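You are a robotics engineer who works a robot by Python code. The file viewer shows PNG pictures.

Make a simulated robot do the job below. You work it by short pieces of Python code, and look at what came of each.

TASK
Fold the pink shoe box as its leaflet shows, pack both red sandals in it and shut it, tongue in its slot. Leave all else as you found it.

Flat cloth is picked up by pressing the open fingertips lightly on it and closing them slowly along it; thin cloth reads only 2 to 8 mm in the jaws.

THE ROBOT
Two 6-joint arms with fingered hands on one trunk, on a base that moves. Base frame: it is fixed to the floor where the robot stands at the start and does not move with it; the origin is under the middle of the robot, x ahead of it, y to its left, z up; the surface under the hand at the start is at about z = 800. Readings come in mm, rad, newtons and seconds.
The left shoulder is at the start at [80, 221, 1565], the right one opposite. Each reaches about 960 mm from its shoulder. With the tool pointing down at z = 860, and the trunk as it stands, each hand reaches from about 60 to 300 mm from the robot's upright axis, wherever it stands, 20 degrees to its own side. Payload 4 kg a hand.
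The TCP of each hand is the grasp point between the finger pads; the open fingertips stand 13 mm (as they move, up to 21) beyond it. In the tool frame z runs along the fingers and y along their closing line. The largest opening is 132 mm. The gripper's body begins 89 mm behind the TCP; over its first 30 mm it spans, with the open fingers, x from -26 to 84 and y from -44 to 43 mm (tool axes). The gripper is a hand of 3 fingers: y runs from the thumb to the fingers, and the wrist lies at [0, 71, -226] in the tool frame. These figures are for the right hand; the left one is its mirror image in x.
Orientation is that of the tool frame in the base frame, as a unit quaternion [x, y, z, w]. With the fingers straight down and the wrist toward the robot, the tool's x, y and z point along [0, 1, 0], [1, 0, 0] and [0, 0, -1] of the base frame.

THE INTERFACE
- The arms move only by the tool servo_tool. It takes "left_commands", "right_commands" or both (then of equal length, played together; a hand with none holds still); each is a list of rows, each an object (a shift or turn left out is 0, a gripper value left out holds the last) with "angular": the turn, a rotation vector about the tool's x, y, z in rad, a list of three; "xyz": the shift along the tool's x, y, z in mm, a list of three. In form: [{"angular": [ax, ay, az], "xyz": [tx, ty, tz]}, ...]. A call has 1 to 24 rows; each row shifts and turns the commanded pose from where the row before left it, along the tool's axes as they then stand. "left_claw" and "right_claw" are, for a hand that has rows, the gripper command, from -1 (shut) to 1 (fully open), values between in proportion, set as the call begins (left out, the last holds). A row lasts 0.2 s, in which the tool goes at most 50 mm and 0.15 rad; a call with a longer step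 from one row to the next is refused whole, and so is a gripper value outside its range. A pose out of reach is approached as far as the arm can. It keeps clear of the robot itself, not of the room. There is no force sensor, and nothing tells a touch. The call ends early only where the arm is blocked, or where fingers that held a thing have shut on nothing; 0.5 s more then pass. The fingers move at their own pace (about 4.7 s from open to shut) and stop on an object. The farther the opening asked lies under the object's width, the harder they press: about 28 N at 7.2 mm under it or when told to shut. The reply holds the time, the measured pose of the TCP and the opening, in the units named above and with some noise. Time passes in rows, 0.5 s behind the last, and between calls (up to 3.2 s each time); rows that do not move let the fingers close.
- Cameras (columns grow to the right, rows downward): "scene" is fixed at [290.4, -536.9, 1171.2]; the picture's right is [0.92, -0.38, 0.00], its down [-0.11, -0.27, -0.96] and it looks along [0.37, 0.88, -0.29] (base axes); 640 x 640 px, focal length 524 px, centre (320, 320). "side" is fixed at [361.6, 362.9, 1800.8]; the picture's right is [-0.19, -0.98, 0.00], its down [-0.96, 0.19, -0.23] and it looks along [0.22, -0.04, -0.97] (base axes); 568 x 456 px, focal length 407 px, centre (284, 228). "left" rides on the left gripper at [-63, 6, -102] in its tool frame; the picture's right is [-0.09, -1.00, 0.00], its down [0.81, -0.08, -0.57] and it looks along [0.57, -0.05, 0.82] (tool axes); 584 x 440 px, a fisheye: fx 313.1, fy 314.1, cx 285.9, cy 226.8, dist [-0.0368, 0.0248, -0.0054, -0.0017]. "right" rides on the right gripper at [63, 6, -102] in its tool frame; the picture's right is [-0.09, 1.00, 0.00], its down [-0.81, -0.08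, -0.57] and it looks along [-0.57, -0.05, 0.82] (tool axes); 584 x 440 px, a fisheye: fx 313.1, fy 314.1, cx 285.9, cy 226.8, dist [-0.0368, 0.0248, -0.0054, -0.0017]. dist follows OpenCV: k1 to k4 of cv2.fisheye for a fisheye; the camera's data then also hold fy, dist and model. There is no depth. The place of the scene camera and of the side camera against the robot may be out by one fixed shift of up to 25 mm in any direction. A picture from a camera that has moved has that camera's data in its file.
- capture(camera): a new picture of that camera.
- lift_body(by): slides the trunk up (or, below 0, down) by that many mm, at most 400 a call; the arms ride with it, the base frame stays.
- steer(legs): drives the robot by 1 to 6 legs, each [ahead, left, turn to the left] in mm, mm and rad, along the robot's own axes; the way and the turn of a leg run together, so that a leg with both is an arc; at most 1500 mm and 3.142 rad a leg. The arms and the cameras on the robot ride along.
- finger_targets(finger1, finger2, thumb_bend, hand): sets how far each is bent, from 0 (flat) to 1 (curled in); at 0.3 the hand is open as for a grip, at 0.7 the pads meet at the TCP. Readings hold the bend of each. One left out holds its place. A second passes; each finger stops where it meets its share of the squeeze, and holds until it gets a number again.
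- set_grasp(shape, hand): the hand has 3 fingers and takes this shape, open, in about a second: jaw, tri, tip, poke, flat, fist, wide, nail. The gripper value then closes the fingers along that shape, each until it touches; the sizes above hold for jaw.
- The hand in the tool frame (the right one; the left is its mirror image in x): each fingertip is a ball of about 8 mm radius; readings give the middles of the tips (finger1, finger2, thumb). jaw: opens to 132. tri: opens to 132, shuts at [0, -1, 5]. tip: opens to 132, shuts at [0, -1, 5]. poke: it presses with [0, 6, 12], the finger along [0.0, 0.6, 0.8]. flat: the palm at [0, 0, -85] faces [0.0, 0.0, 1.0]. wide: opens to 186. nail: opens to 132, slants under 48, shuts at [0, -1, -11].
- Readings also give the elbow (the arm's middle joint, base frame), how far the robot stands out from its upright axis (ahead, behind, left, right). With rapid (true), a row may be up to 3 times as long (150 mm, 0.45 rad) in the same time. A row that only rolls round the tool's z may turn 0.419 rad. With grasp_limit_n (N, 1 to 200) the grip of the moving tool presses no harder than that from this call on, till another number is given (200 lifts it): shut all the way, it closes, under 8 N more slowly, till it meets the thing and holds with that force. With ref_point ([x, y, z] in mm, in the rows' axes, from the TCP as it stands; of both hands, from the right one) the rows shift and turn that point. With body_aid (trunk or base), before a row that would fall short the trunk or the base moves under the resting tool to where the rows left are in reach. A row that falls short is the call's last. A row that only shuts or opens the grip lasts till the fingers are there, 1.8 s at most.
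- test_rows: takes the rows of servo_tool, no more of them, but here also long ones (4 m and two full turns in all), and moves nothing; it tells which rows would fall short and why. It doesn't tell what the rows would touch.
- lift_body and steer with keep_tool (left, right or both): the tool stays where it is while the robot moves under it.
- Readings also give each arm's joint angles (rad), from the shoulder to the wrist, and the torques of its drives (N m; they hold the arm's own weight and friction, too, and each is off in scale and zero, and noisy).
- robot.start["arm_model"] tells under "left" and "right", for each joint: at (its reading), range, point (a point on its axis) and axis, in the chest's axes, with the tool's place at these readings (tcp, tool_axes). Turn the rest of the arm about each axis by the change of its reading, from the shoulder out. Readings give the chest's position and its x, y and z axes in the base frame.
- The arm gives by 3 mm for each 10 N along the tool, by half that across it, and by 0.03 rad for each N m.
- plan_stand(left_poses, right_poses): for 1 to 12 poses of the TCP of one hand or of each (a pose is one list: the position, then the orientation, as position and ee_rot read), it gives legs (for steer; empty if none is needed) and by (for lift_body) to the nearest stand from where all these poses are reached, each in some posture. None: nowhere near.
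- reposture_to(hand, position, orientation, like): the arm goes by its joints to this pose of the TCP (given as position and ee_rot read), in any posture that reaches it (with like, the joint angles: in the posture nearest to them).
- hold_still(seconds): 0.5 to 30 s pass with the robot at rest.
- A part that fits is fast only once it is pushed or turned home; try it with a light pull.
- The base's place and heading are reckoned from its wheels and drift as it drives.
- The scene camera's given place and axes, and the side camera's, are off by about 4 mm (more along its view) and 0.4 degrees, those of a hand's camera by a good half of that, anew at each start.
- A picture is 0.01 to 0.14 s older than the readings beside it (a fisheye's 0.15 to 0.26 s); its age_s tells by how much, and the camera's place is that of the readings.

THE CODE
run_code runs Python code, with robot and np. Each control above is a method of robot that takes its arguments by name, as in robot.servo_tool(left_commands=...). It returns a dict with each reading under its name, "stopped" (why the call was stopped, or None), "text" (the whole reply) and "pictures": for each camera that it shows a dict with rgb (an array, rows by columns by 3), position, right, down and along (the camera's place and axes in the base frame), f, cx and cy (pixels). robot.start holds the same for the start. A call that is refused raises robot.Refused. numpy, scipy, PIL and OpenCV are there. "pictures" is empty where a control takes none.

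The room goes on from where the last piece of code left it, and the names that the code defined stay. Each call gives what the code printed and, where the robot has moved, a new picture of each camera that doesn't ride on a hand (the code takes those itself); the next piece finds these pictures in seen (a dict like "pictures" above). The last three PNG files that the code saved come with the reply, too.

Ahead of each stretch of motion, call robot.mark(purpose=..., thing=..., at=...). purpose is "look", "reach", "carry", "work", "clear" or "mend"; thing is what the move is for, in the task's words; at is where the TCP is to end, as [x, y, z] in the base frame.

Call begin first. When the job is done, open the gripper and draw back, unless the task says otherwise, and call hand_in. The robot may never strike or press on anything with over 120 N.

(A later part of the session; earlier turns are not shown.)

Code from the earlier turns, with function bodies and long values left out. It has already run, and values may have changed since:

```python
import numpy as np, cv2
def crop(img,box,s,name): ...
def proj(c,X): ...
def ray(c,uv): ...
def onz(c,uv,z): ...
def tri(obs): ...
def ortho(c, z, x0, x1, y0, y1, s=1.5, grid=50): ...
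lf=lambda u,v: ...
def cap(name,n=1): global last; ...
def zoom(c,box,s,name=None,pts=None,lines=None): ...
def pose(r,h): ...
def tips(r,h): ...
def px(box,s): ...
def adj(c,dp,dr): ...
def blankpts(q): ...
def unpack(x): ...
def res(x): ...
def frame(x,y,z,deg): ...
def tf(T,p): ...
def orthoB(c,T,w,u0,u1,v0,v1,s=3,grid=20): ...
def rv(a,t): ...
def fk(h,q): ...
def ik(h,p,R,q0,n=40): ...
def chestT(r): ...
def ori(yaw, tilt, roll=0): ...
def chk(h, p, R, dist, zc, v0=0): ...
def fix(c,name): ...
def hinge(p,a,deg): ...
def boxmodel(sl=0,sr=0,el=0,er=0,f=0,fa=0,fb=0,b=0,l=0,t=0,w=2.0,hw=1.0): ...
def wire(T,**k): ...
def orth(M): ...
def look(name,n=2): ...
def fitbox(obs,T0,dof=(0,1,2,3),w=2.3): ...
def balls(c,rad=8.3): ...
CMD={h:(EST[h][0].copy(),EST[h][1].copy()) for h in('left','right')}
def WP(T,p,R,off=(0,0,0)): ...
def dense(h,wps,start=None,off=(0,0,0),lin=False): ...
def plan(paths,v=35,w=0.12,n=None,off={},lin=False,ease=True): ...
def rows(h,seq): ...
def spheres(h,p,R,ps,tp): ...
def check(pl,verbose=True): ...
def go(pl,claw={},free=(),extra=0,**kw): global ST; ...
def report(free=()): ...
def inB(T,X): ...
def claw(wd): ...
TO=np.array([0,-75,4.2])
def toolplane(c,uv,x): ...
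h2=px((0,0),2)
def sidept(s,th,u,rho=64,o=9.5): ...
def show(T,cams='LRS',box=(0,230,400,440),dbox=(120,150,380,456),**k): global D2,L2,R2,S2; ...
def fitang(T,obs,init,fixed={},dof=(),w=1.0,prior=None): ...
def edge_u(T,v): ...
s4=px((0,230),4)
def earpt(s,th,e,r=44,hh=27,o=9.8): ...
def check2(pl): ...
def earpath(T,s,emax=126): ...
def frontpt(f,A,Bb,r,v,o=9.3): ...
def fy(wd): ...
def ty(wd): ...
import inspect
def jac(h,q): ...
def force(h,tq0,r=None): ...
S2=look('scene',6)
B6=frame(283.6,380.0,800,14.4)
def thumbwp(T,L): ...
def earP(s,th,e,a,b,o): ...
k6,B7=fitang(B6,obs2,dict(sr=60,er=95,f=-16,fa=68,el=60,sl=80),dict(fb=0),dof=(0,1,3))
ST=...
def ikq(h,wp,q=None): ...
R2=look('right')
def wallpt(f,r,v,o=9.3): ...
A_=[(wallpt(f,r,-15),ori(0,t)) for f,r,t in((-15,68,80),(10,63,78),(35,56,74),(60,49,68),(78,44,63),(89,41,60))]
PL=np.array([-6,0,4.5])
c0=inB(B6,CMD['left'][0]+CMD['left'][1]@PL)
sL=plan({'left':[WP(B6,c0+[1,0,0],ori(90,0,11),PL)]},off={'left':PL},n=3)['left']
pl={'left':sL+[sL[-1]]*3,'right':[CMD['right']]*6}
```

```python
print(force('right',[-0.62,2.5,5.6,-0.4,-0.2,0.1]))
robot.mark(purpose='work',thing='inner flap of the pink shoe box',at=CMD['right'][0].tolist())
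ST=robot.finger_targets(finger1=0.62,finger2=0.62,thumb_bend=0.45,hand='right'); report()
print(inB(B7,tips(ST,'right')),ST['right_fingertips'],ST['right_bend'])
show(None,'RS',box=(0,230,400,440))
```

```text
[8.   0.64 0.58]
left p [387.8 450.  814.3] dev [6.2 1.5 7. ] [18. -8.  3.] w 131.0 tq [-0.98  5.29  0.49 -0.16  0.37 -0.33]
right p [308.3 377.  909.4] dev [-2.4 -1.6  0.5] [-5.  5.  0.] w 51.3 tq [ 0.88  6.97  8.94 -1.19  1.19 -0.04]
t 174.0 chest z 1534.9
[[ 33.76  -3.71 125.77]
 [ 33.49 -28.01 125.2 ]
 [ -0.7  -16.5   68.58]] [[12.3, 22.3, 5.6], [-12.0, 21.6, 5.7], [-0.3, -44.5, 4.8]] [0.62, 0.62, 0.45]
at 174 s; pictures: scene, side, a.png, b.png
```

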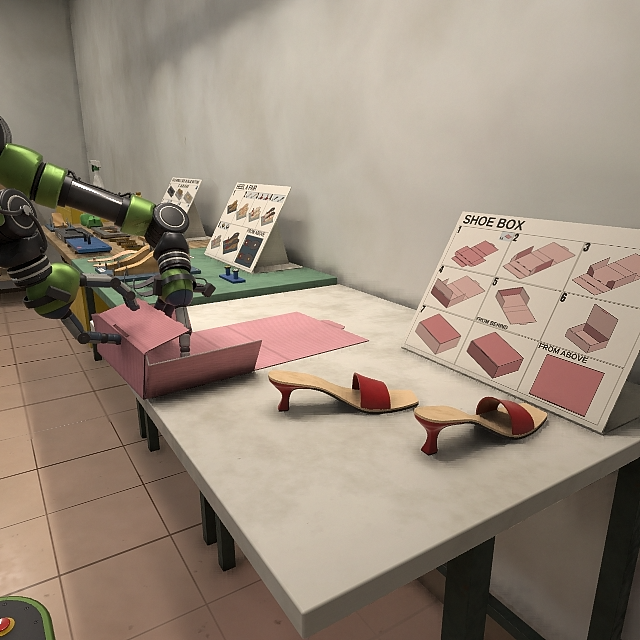

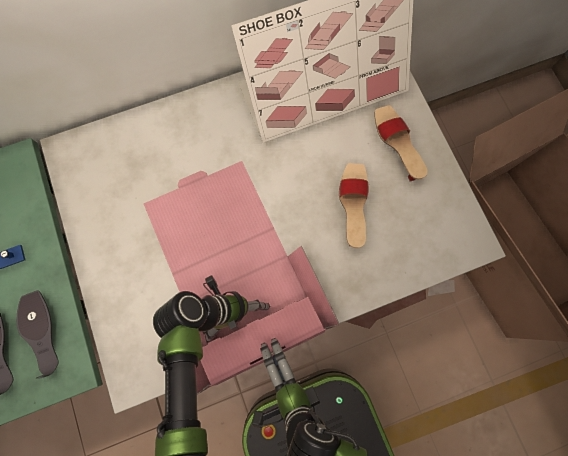

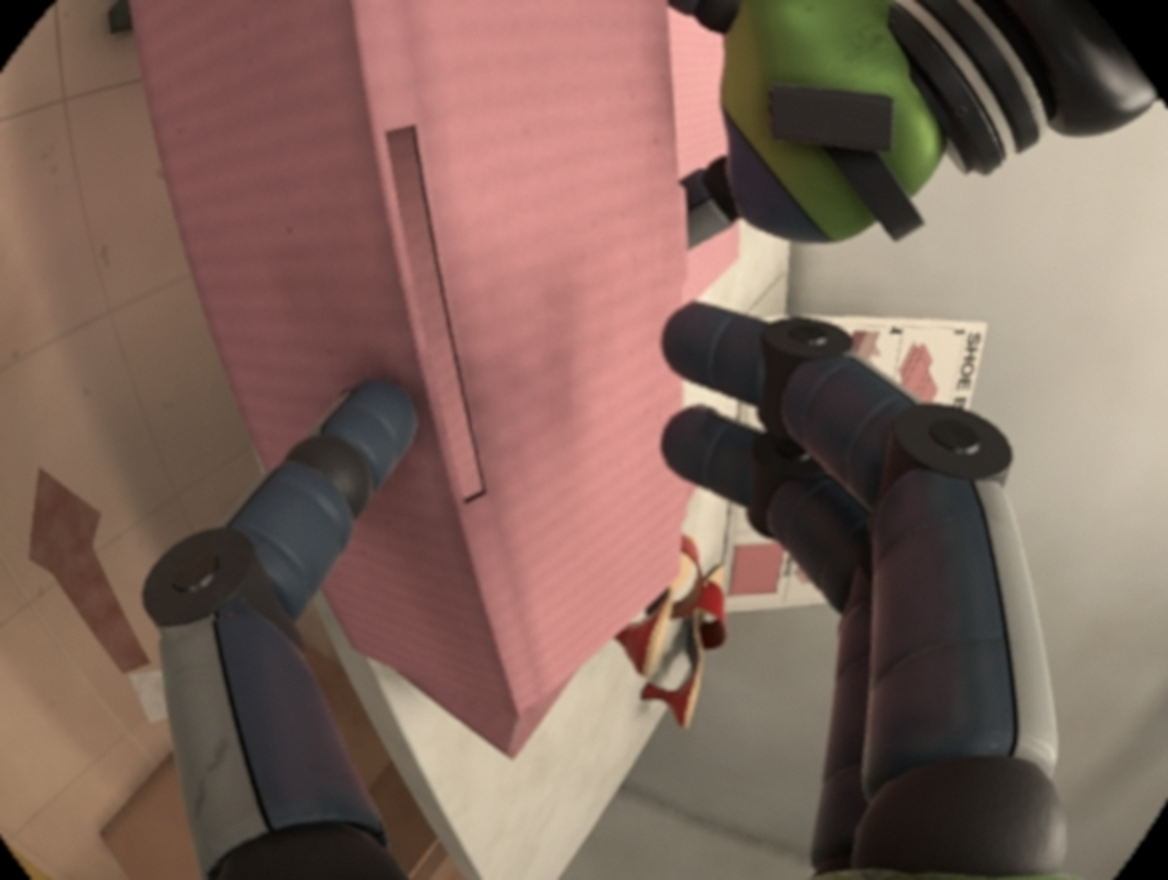

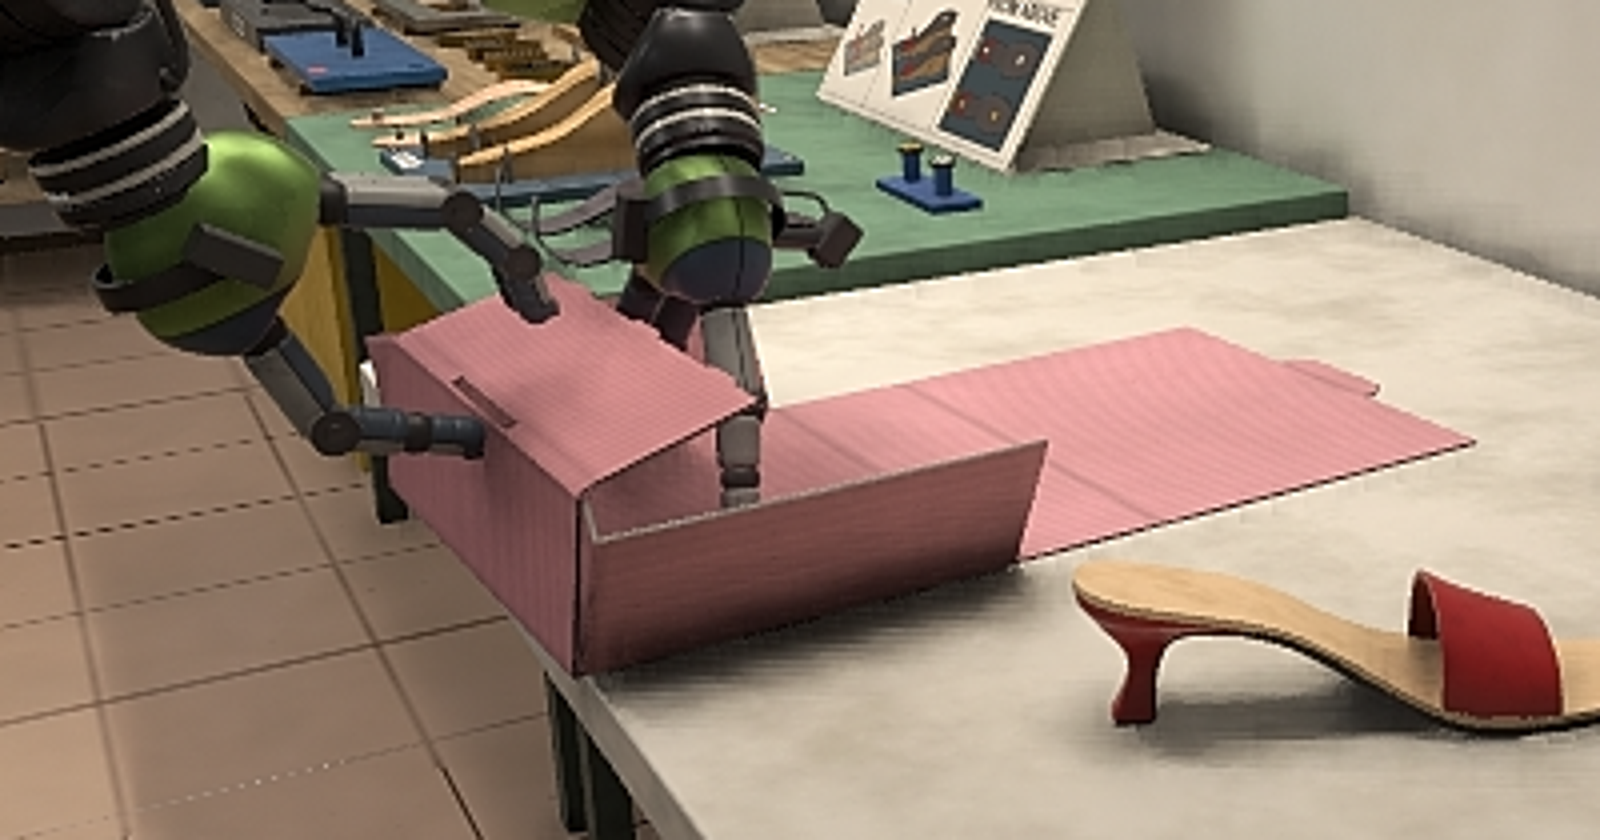

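```python
L2=look('left')
obs=[(S2,'sideR',2,s4(1047,441)),(S2,'sideR',3,s4(596,541)),(S2,'front',3,s4(580,497)),(S2,'base',0,s4(578,676)),(S2,'lid',3,s4(1477,441)),(S2,'lid',2,s4(1188,327)),(S2,'inner',3,s4(759,403)),(R2,'front',3,h2(513,759)),(R2,'slotT',0,h2(466,501)),(R2,'slotT',1,h2(387,133)),(S2,'sideR',1,s4(1018,561))]
k6,B8=fitang(B7,obs,dict(sr=65,f=97,fa=67),dof=(0,1,3))
TR=np.array([0,-44.5,4.8])
A_=[(wallpt(94,58,-15),ori(0,50)),(wallpt(94,44,-15),ori(0,37)),(wallpt(97,31,-15),ori(0,25))]
pl=plan({'right':[WP(B8,p,R,TR) for p,R in A_]},off={'right':TR},n=9)
c1=c0+[1,0,-3]
sL=plan({'left':[WP(B6,c1,ori(90,1.5,11),PL)]},off={'left':PL},n=2)['left']; pl['left']=sL+[sL[-1]]*7
if check2(pl)>10:
    robot.mark(purpose='work',thing='inner flap of the pink shoe box',at=pl['right'][-1][0].tolist())
    go(pl)
    print(inB(B8,tips(ST,'right')),ST['right_fingertips'],ST['right_bend'])
show(None,'LRS',box=(0,230,400,440))
```

```text
{'sr': 64.0, 'f': 96.0, 'fa': 68.6} [291.89 389.36 800.    13.24] res [  0.3  -0.3   0.3  -0.1  -1.    0.1  -0.8   0.2   1.1   0.4   1.4   0.1  -0.1  -0.1   2.8 -21.8  -1.9  -2.2  -0.7   2.1  -0.3   0.4]
left n 9 margin [1.66 1.6  0.61 2.09 0.81 1.41] err 0.000 dq 0.09 end [-0.21  0.45  0.65  0.76 -1.19  1.59]
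right n 9 margin [1.06 0.93 0.88 2.64 0.31 2.19] err 0.000 dq 0.07 end [-0.57  0.07  1.4   0.13 -1.69  0.52]
arm-arm clearance 25 at row 8 (np.int64(0), np.int64(8))
every row is in reach
left p [386.7 447.2 814.1] dev [ 5.1 -1.2  9.8] [  1. -18.   7.] w 130.2 tq [-0.75  4.21  0.01 -1.41  1.15 -0.64]
right p [321.8 381.5 860.7] dev [-2.1  0.   4.6] [8. 4. 5.] w 50.5 tq [ 2.68  9.41  4.88 -0.53  0.6   0.05]
t 176.5 chest z 1535.9
[[ 47.58  -2.55  65.72]
 [ 49.83 -26.44  65.4 ]
 [ -9.24 -14.25  36.13]] [[11.9, 20.5, 4.1], [-12.0, 22.4, 5.1], [0.2, -43.5, 6.9]] [0.63, 0.62, 0.4]
at 176 s; pictures: scene, side, a.png, b.png, c.png
```

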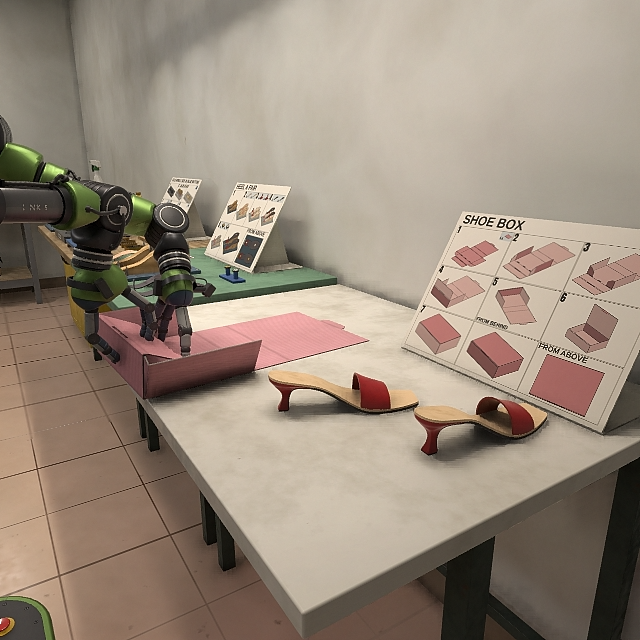

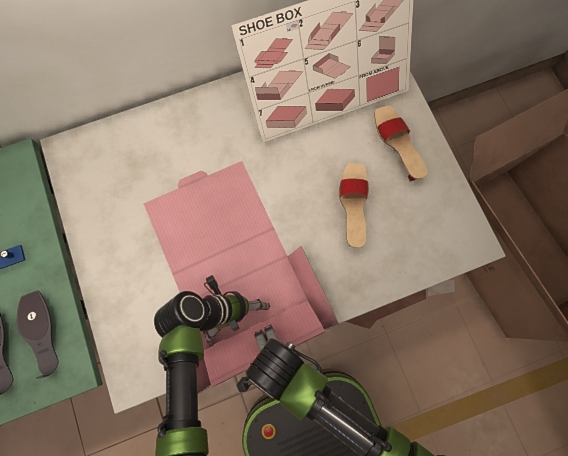

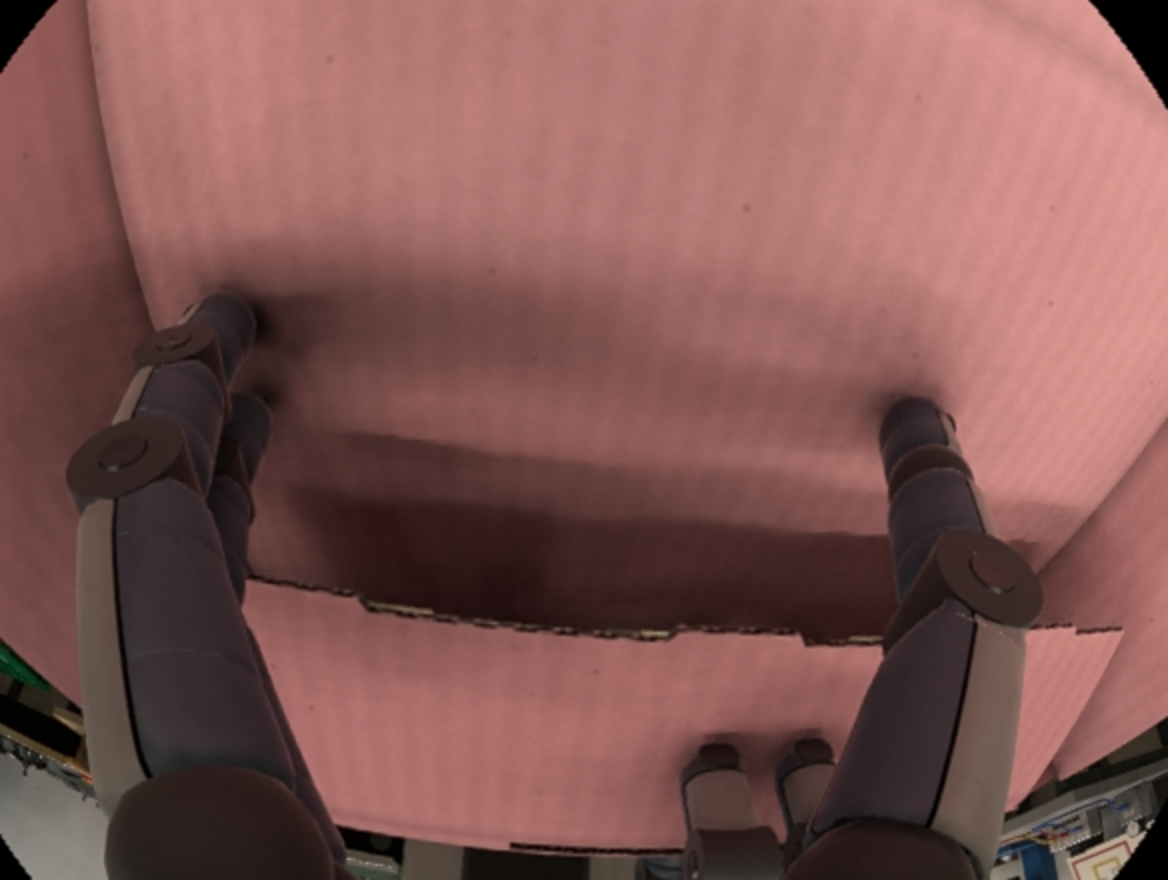

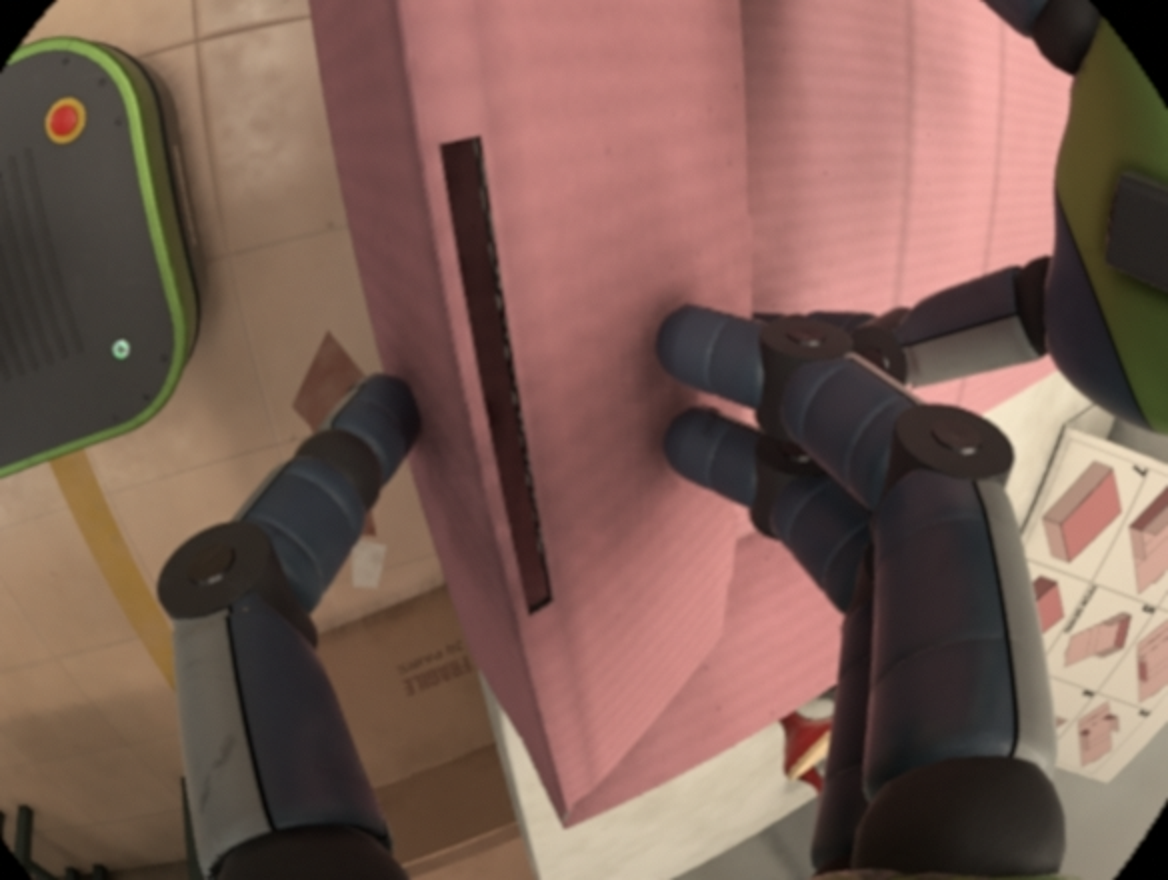

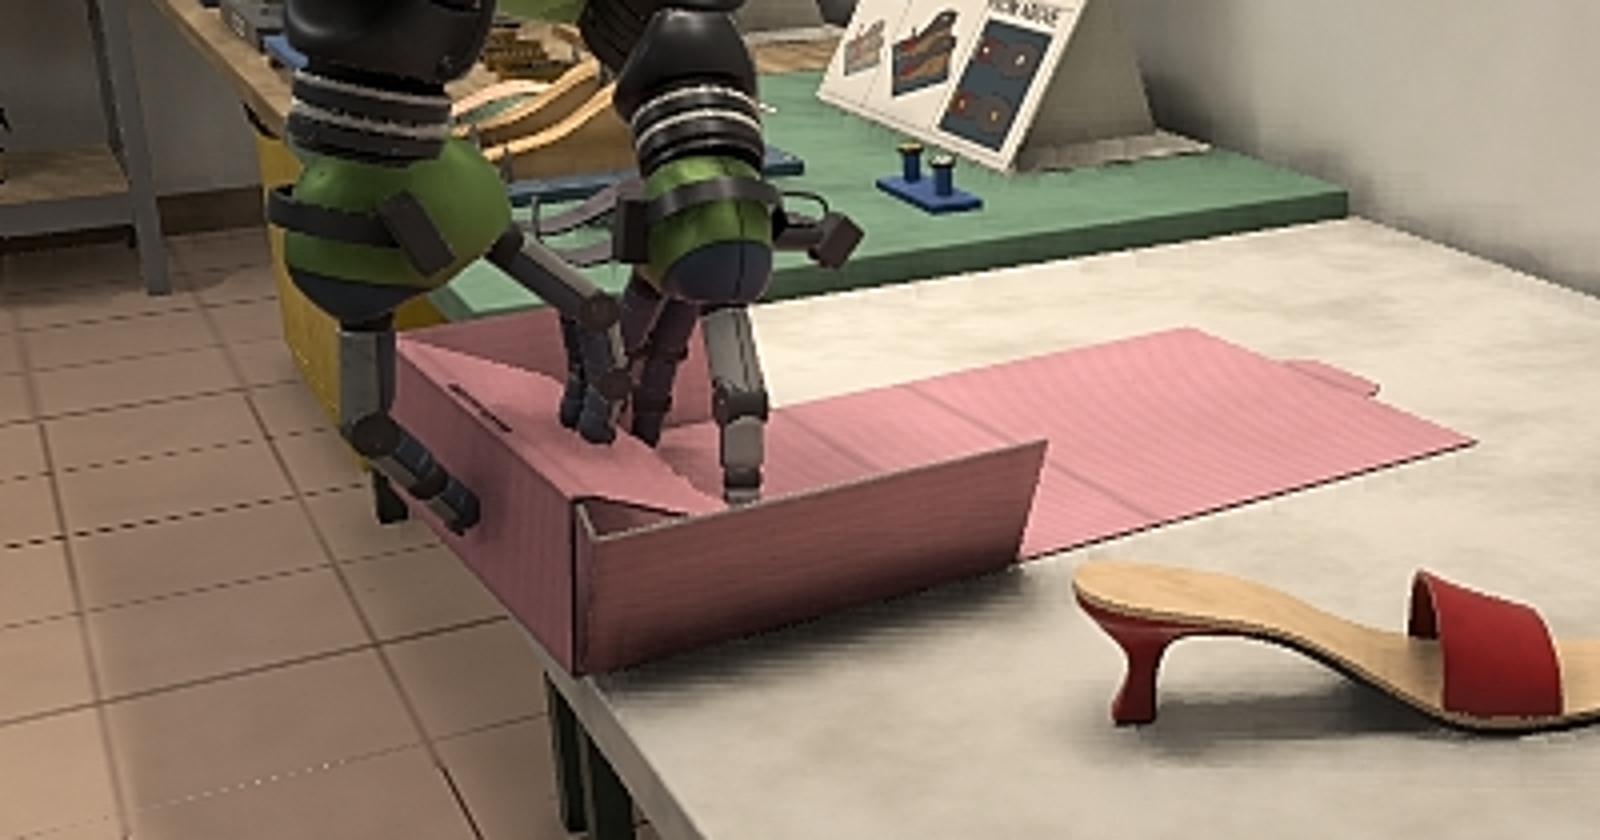

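```python
robot.mark(purpose='work',thing='inner flap of the pink shoe box',at=CMD['right'][0].tolist())
ST=robot.finger_targets(finger1=0.78,finger2=0.78,hand='right'); report()
print(inB(B8,tips(ST,'right')),ST['right_fingertips'],ST['right_bend'])
show(None,'LRS',box=(0,230,400,440))
```

```text
left p [386.7 447.4 814.4] dev [ 5.1 -1.  10.1] [ -3. -16.   7.] w 131.7 tq [-0.92  4.28 -0.58 -1.25  1.15 -0.73]
right p [322.2 382.  861.8] dev [-1.7  0.5  5.7] [5. 6. 5.] w 37.6 tq [ 0.87  7.97  4.29 -0.3   0.5  -0.01]
t 177.6 chest z 1535.9
[[ 30.31  -2.4   63.49]
 [ 21.9  -26.36  64.91]
 [-12.88 -13.85  34.93]] [[11.7, 3.0, -0.4], [-12.2, -4.1, -5.4], [0.3, -48.2, 7.4]] [0.73, 0.78, 0.39]
at 178 s; pictures: scene, side, a.png, b.png, c.png
```

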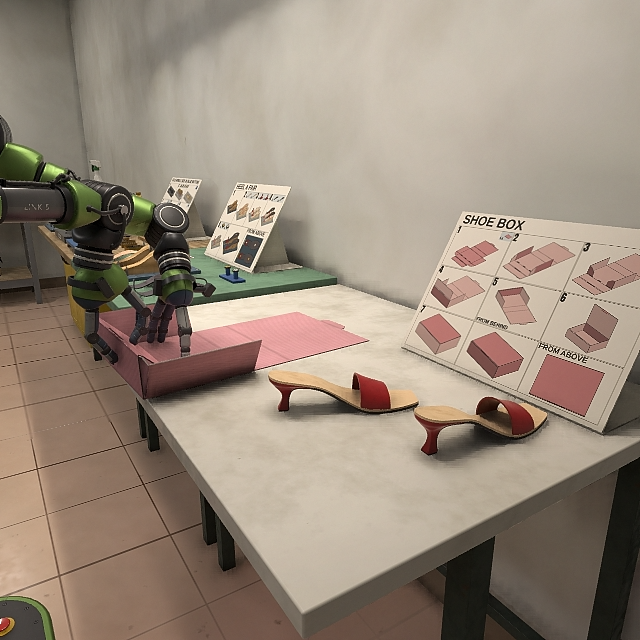

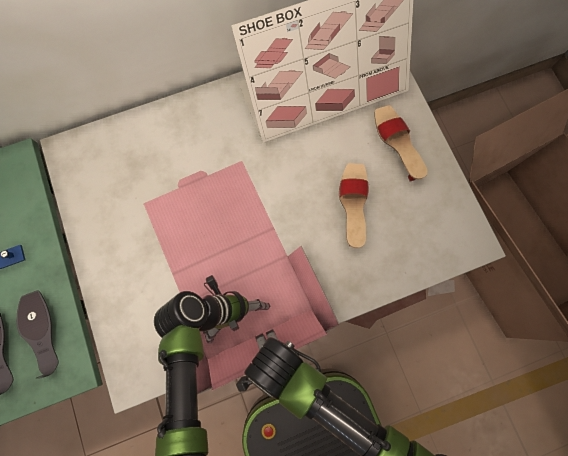

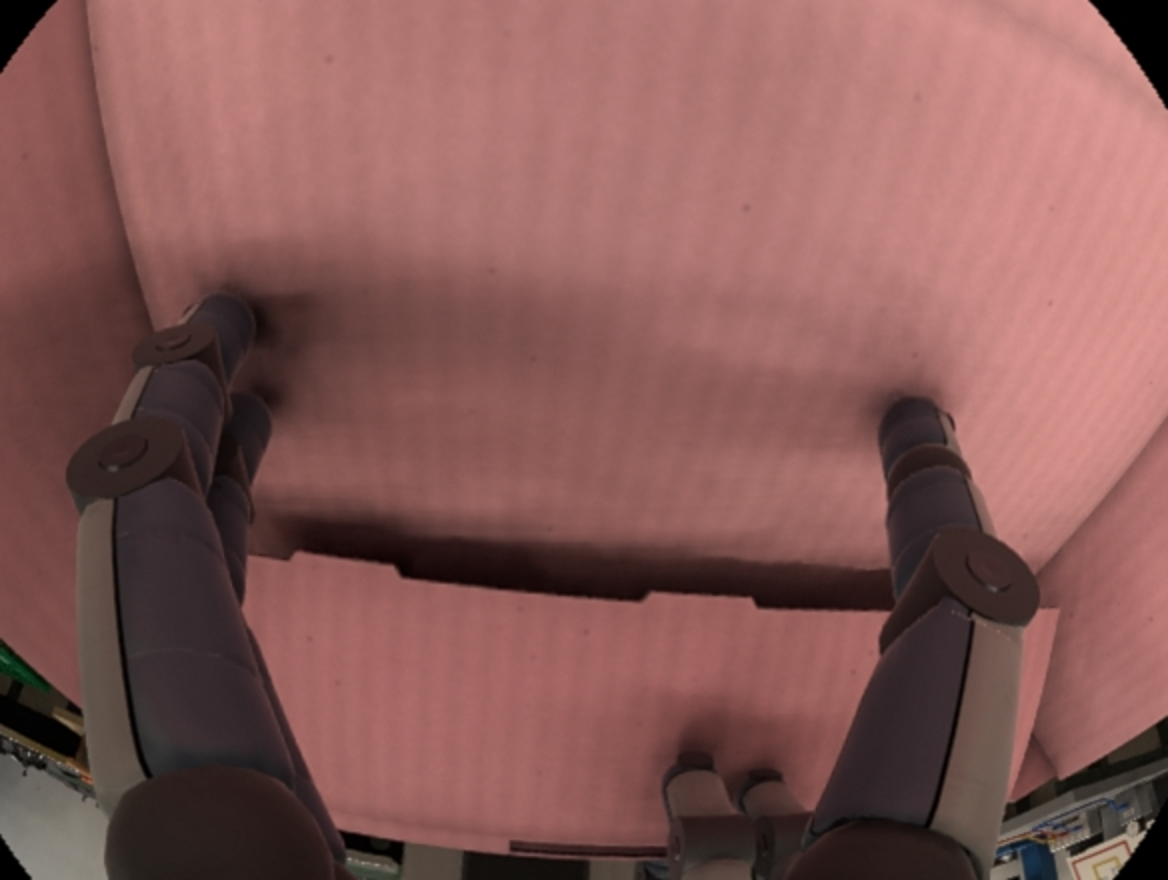

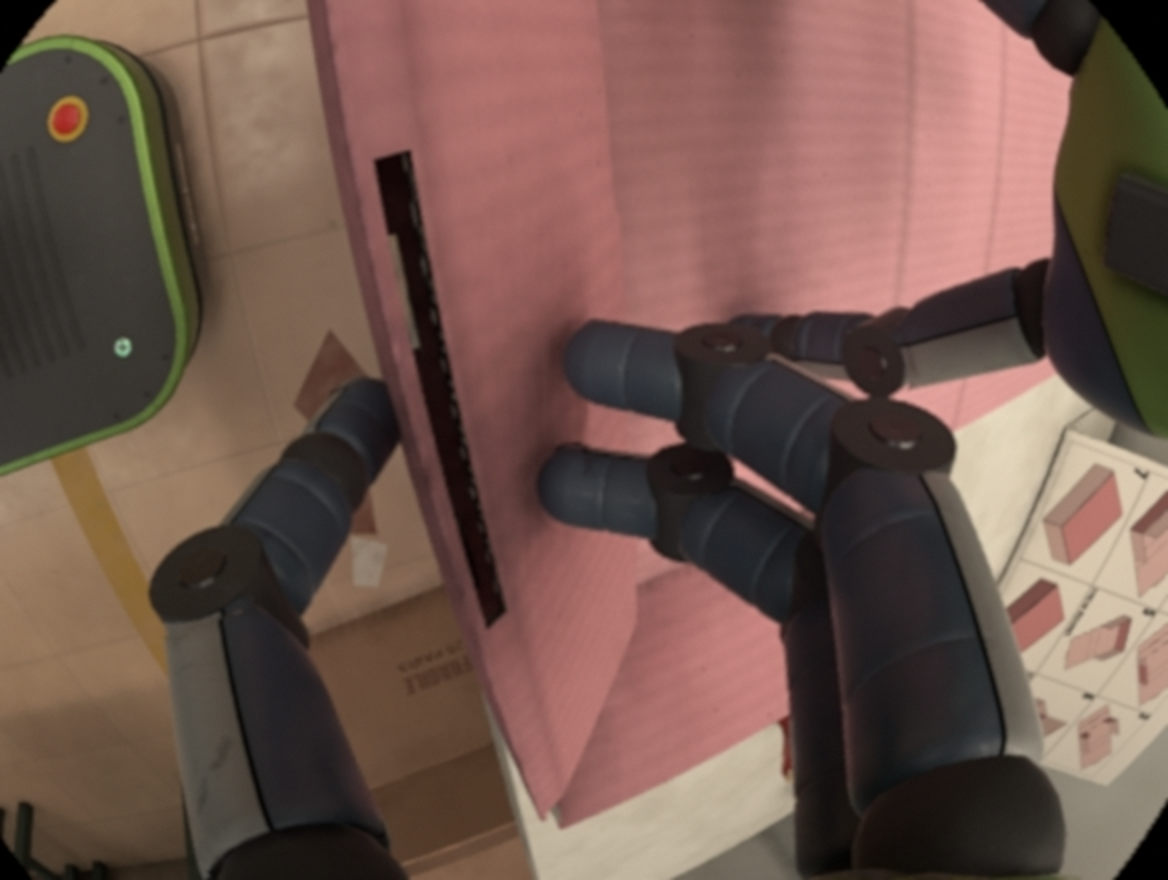

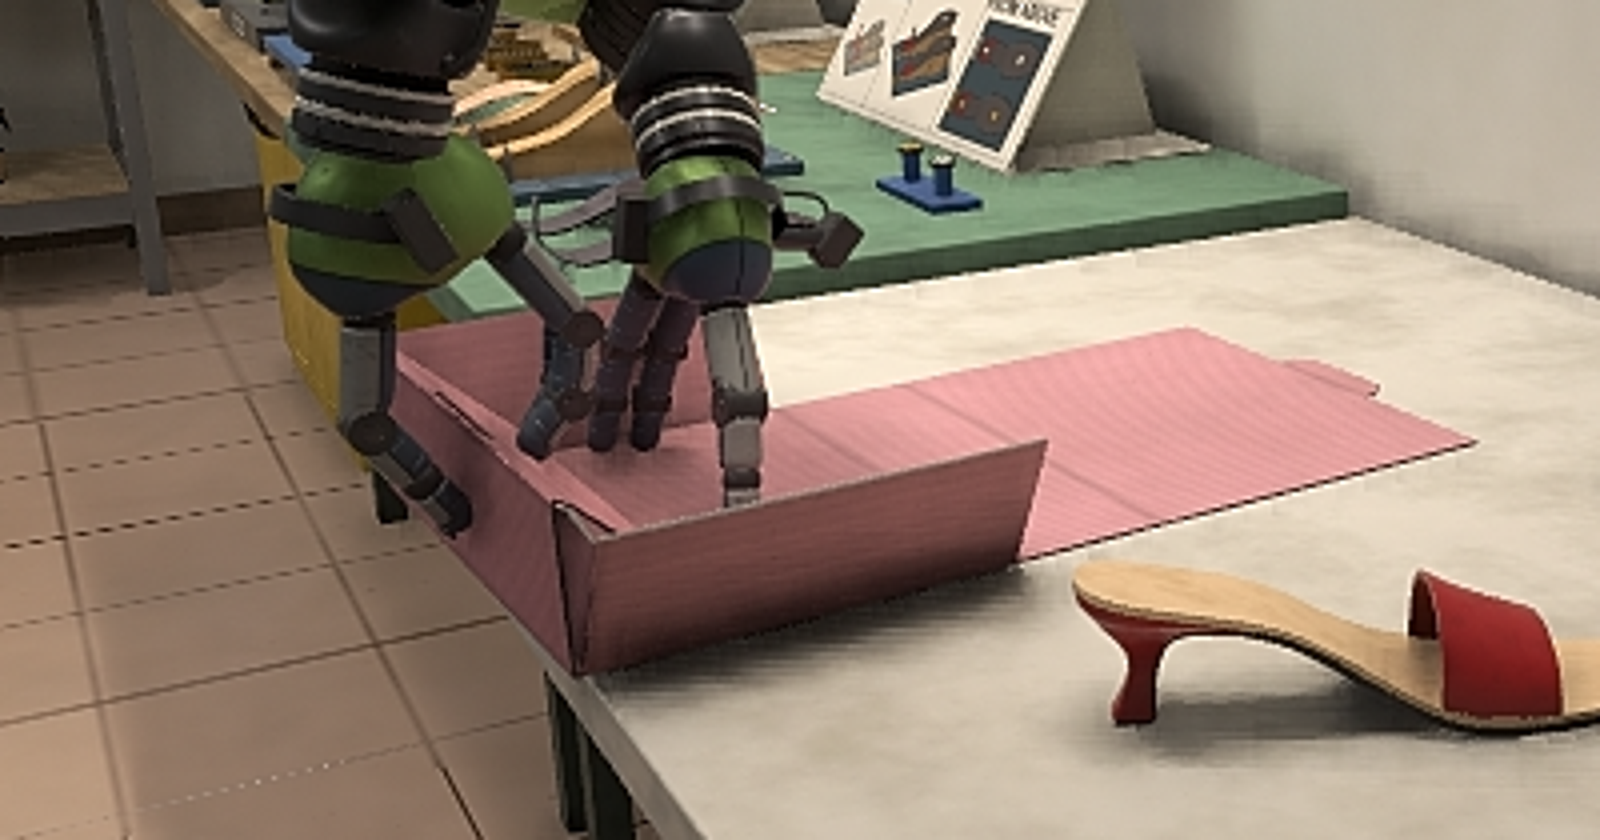

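```python
obs=[(S2,'front',3,s4(554,502)),(R2,'slotT',0,h2(487,626)),(R2,'slotT',1,h2(374,161)),(R2,'slotT',2,h2(410,152)),(R2,'slotT',3,h2(506,611)),(L2,'inner',3,h2(1058,608))]
k6,_=fitang(B8,obs,dict(f=88,fa=105,fb=30))
print(inB(B8,tips(ST,'left')), inB(B8,CMD['left'][0]+CMD['left'][1]@np.array(TO)))
FF=np.array([12,74.8,4.9])
A_=[((88,-39,1.5),ori(91,7,11)),((74,-39,2),ori(91,10,11)),((61,-39,2),ori(91,9,11))]
pl=plan({'left':thumbwp(B8,A_)},off={'left':TO},n=7)
print(np.array([inB(B8,p+R@FF) for p,R in pl['left']]).round().tolist())
check2(pl)
```

```text
{'f': 88.3, 'fa': 97.4, 'fb': 38.5} [291.89 389.36 800.    13.24] res [-1.   0.  -2.9 -4.  -0.9 -0.2  1.7 -0.5  0.4 -2.4 -0.3  1.8]
[[115.46 108.34   8.82]
 [ 91.58 108.42  12.8 ]
 [106.25 -40.34   8.82]] [101.22 -37.95  -1.79]
[[86.0, 111.0, 7.0], [82.0, 111.0, 14.0], [78.0, 110.0, 19.0], [71.0, 109.0, 25.0], [62.0, 109.0, 29.0], [55.0, 109.0, 27.0], [51.0, 109.0, 27.0]]
left n 7 margin [1.57 1.46 0.62 2.12 0.74 1.2 ] err 0.000 dq 0.09 end [-0.3   0.31  0.94  0.6  -1.27  1.8 ]
arm-arm clearance -11 at row 6 (np.int64(0), np.int64(8))
every row is in reach
at 178 s; pictures: scene, side
```

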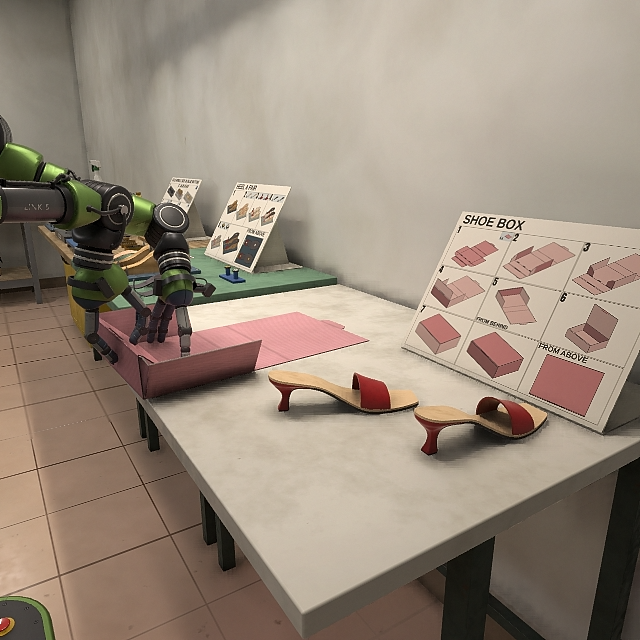

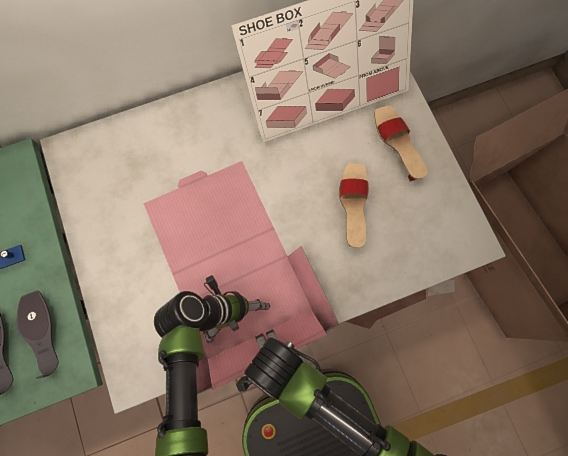

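```python
A_=[((101,-39,-0.5),ori(95,8,11)),((99,-39,0),ori(101,12,11)),((96,-39,0),ori(105.5,10.5,11))]
pl=plan({'left':thumbwp(B8,A_)},off={'left':TO},n=7)
print(np.array([inB(B8,p+R@FF) for p,R in pl['left']]).round().tolist())
if check2(pl)>2:
    robot.mark(purpose='work',thing='inner flap of the pink shoe box',at=pl['left'][-1][0].tolist())
    go(pl)
    print(inB(B8,tips(ST,'left')),inB(B8,tips(ST,'right')),ST['right_bend'])
    show(None,'LRS',box=(0,230,400,440))
```

```text
[[85.0, 111.0, 8.0], [82.0, 109.0, 17.0], [77.0, 107.0, 24.0], [70.0, 105.0, 29.0], [61.0, 103.0, 31.0], [54.0, 102.0, 29.0], [50.0, 101.0, 28.0]]
left n 7 margin [1.57 1.49 0.63 2.13 0.83 0.99] err 0.000 dq 0.09 end [-0.29  0.34  0.9   0.58 -1.14  2.01]
arm-arm clearance 0 at row 4 (np.int64(19), np.int64(18))
every row is in reach
at 178 s; pictures: scene, side
```

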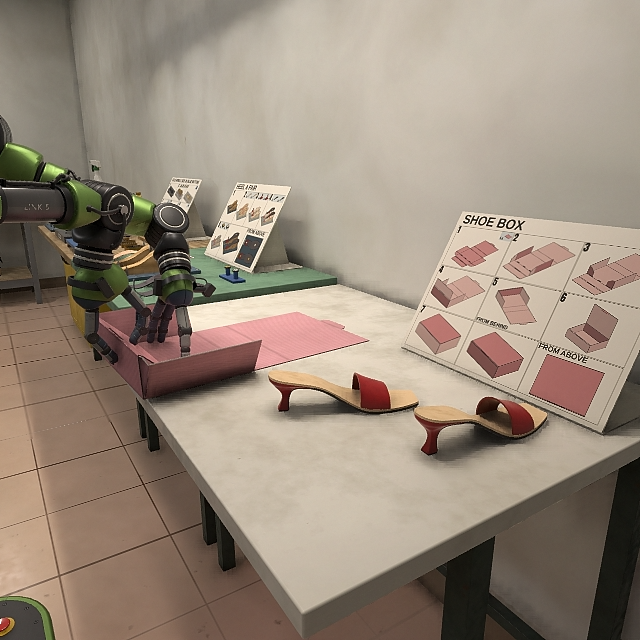

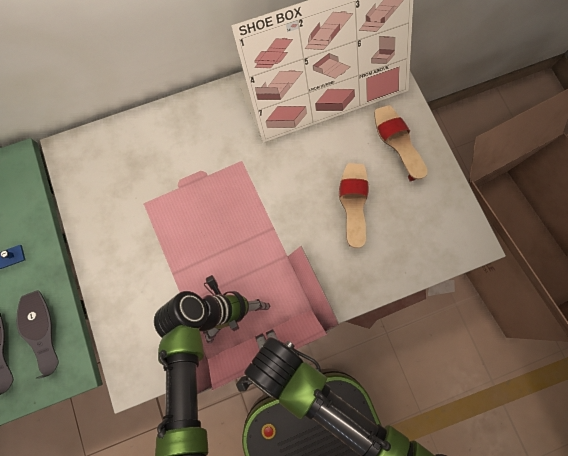

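```python
tR=inB(B8,CMD['right'][0]+CMD['right'][1]@TR); print(tR)
sR=plan({'right':[WP(B8,tR,ori(0,25,6),TR)]},off={'right':TR},n=4)['right']; pl['right']=sR+[sR[-1]]*3
if check2(pl)>2:
    robot.mark(purpose='work',thing='inner flap of the pink shoe box',at=pl['left'][-1][0].tolist())
    go(pl)
    print(inB(B8,tips(ST,'left')),inB(B8,tips(ST,'right')),ST['right_bend'])
    show(None,'LRS',box=(0,230,400,440))
```

```text
[ -8.95 -15.    32.9 ]
left n 7 margin [1.57 1.49 0.63 2.13 0.83 0.99] err 0.000 dq 0.09 end [-0.29  0.34  0.9   0.58 -1.14  2.01]
right n 7 margin [1.31 1.19 1.14 2.65 0.32 2.5 ] err 0.000 dq 0.03 end [-0.51  0.04  1.42  0.21 -1.66  0.44]
arm-arm clearance 10 at row 6 (np.int64(3), np.int64(8))
every row is in reach
left p [369.7 439.9 824.5] dev [7.5 0.9 7. ] [-28. -29.  15.] w 131.7 tq [-2.82  2.9   0.34 -0.94 -1.17  0.13]
right p [323.1 378.6 858.9] dev [-1.4 -0.5  3. ] [-1. 12.  1.] w 36.9 tq [ 1.25  6.59  4.69 -0.31  0.61  0.12]
t 179.6 chest z 1535.5
[[ 80.15 105.38  27.94]
 [ 57.02  99.54  32.09]
 [104.97 -41.19  10.5 ]] [[ 30.49  -6.16  61.73]
 [ 22.09 -29.48  58.86]
 [-12.2  -14.81  33.68]] [0.73, 0.78, 0.39]
at 180 s; pictures: scene, side, a.png, b.png, c.png
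```

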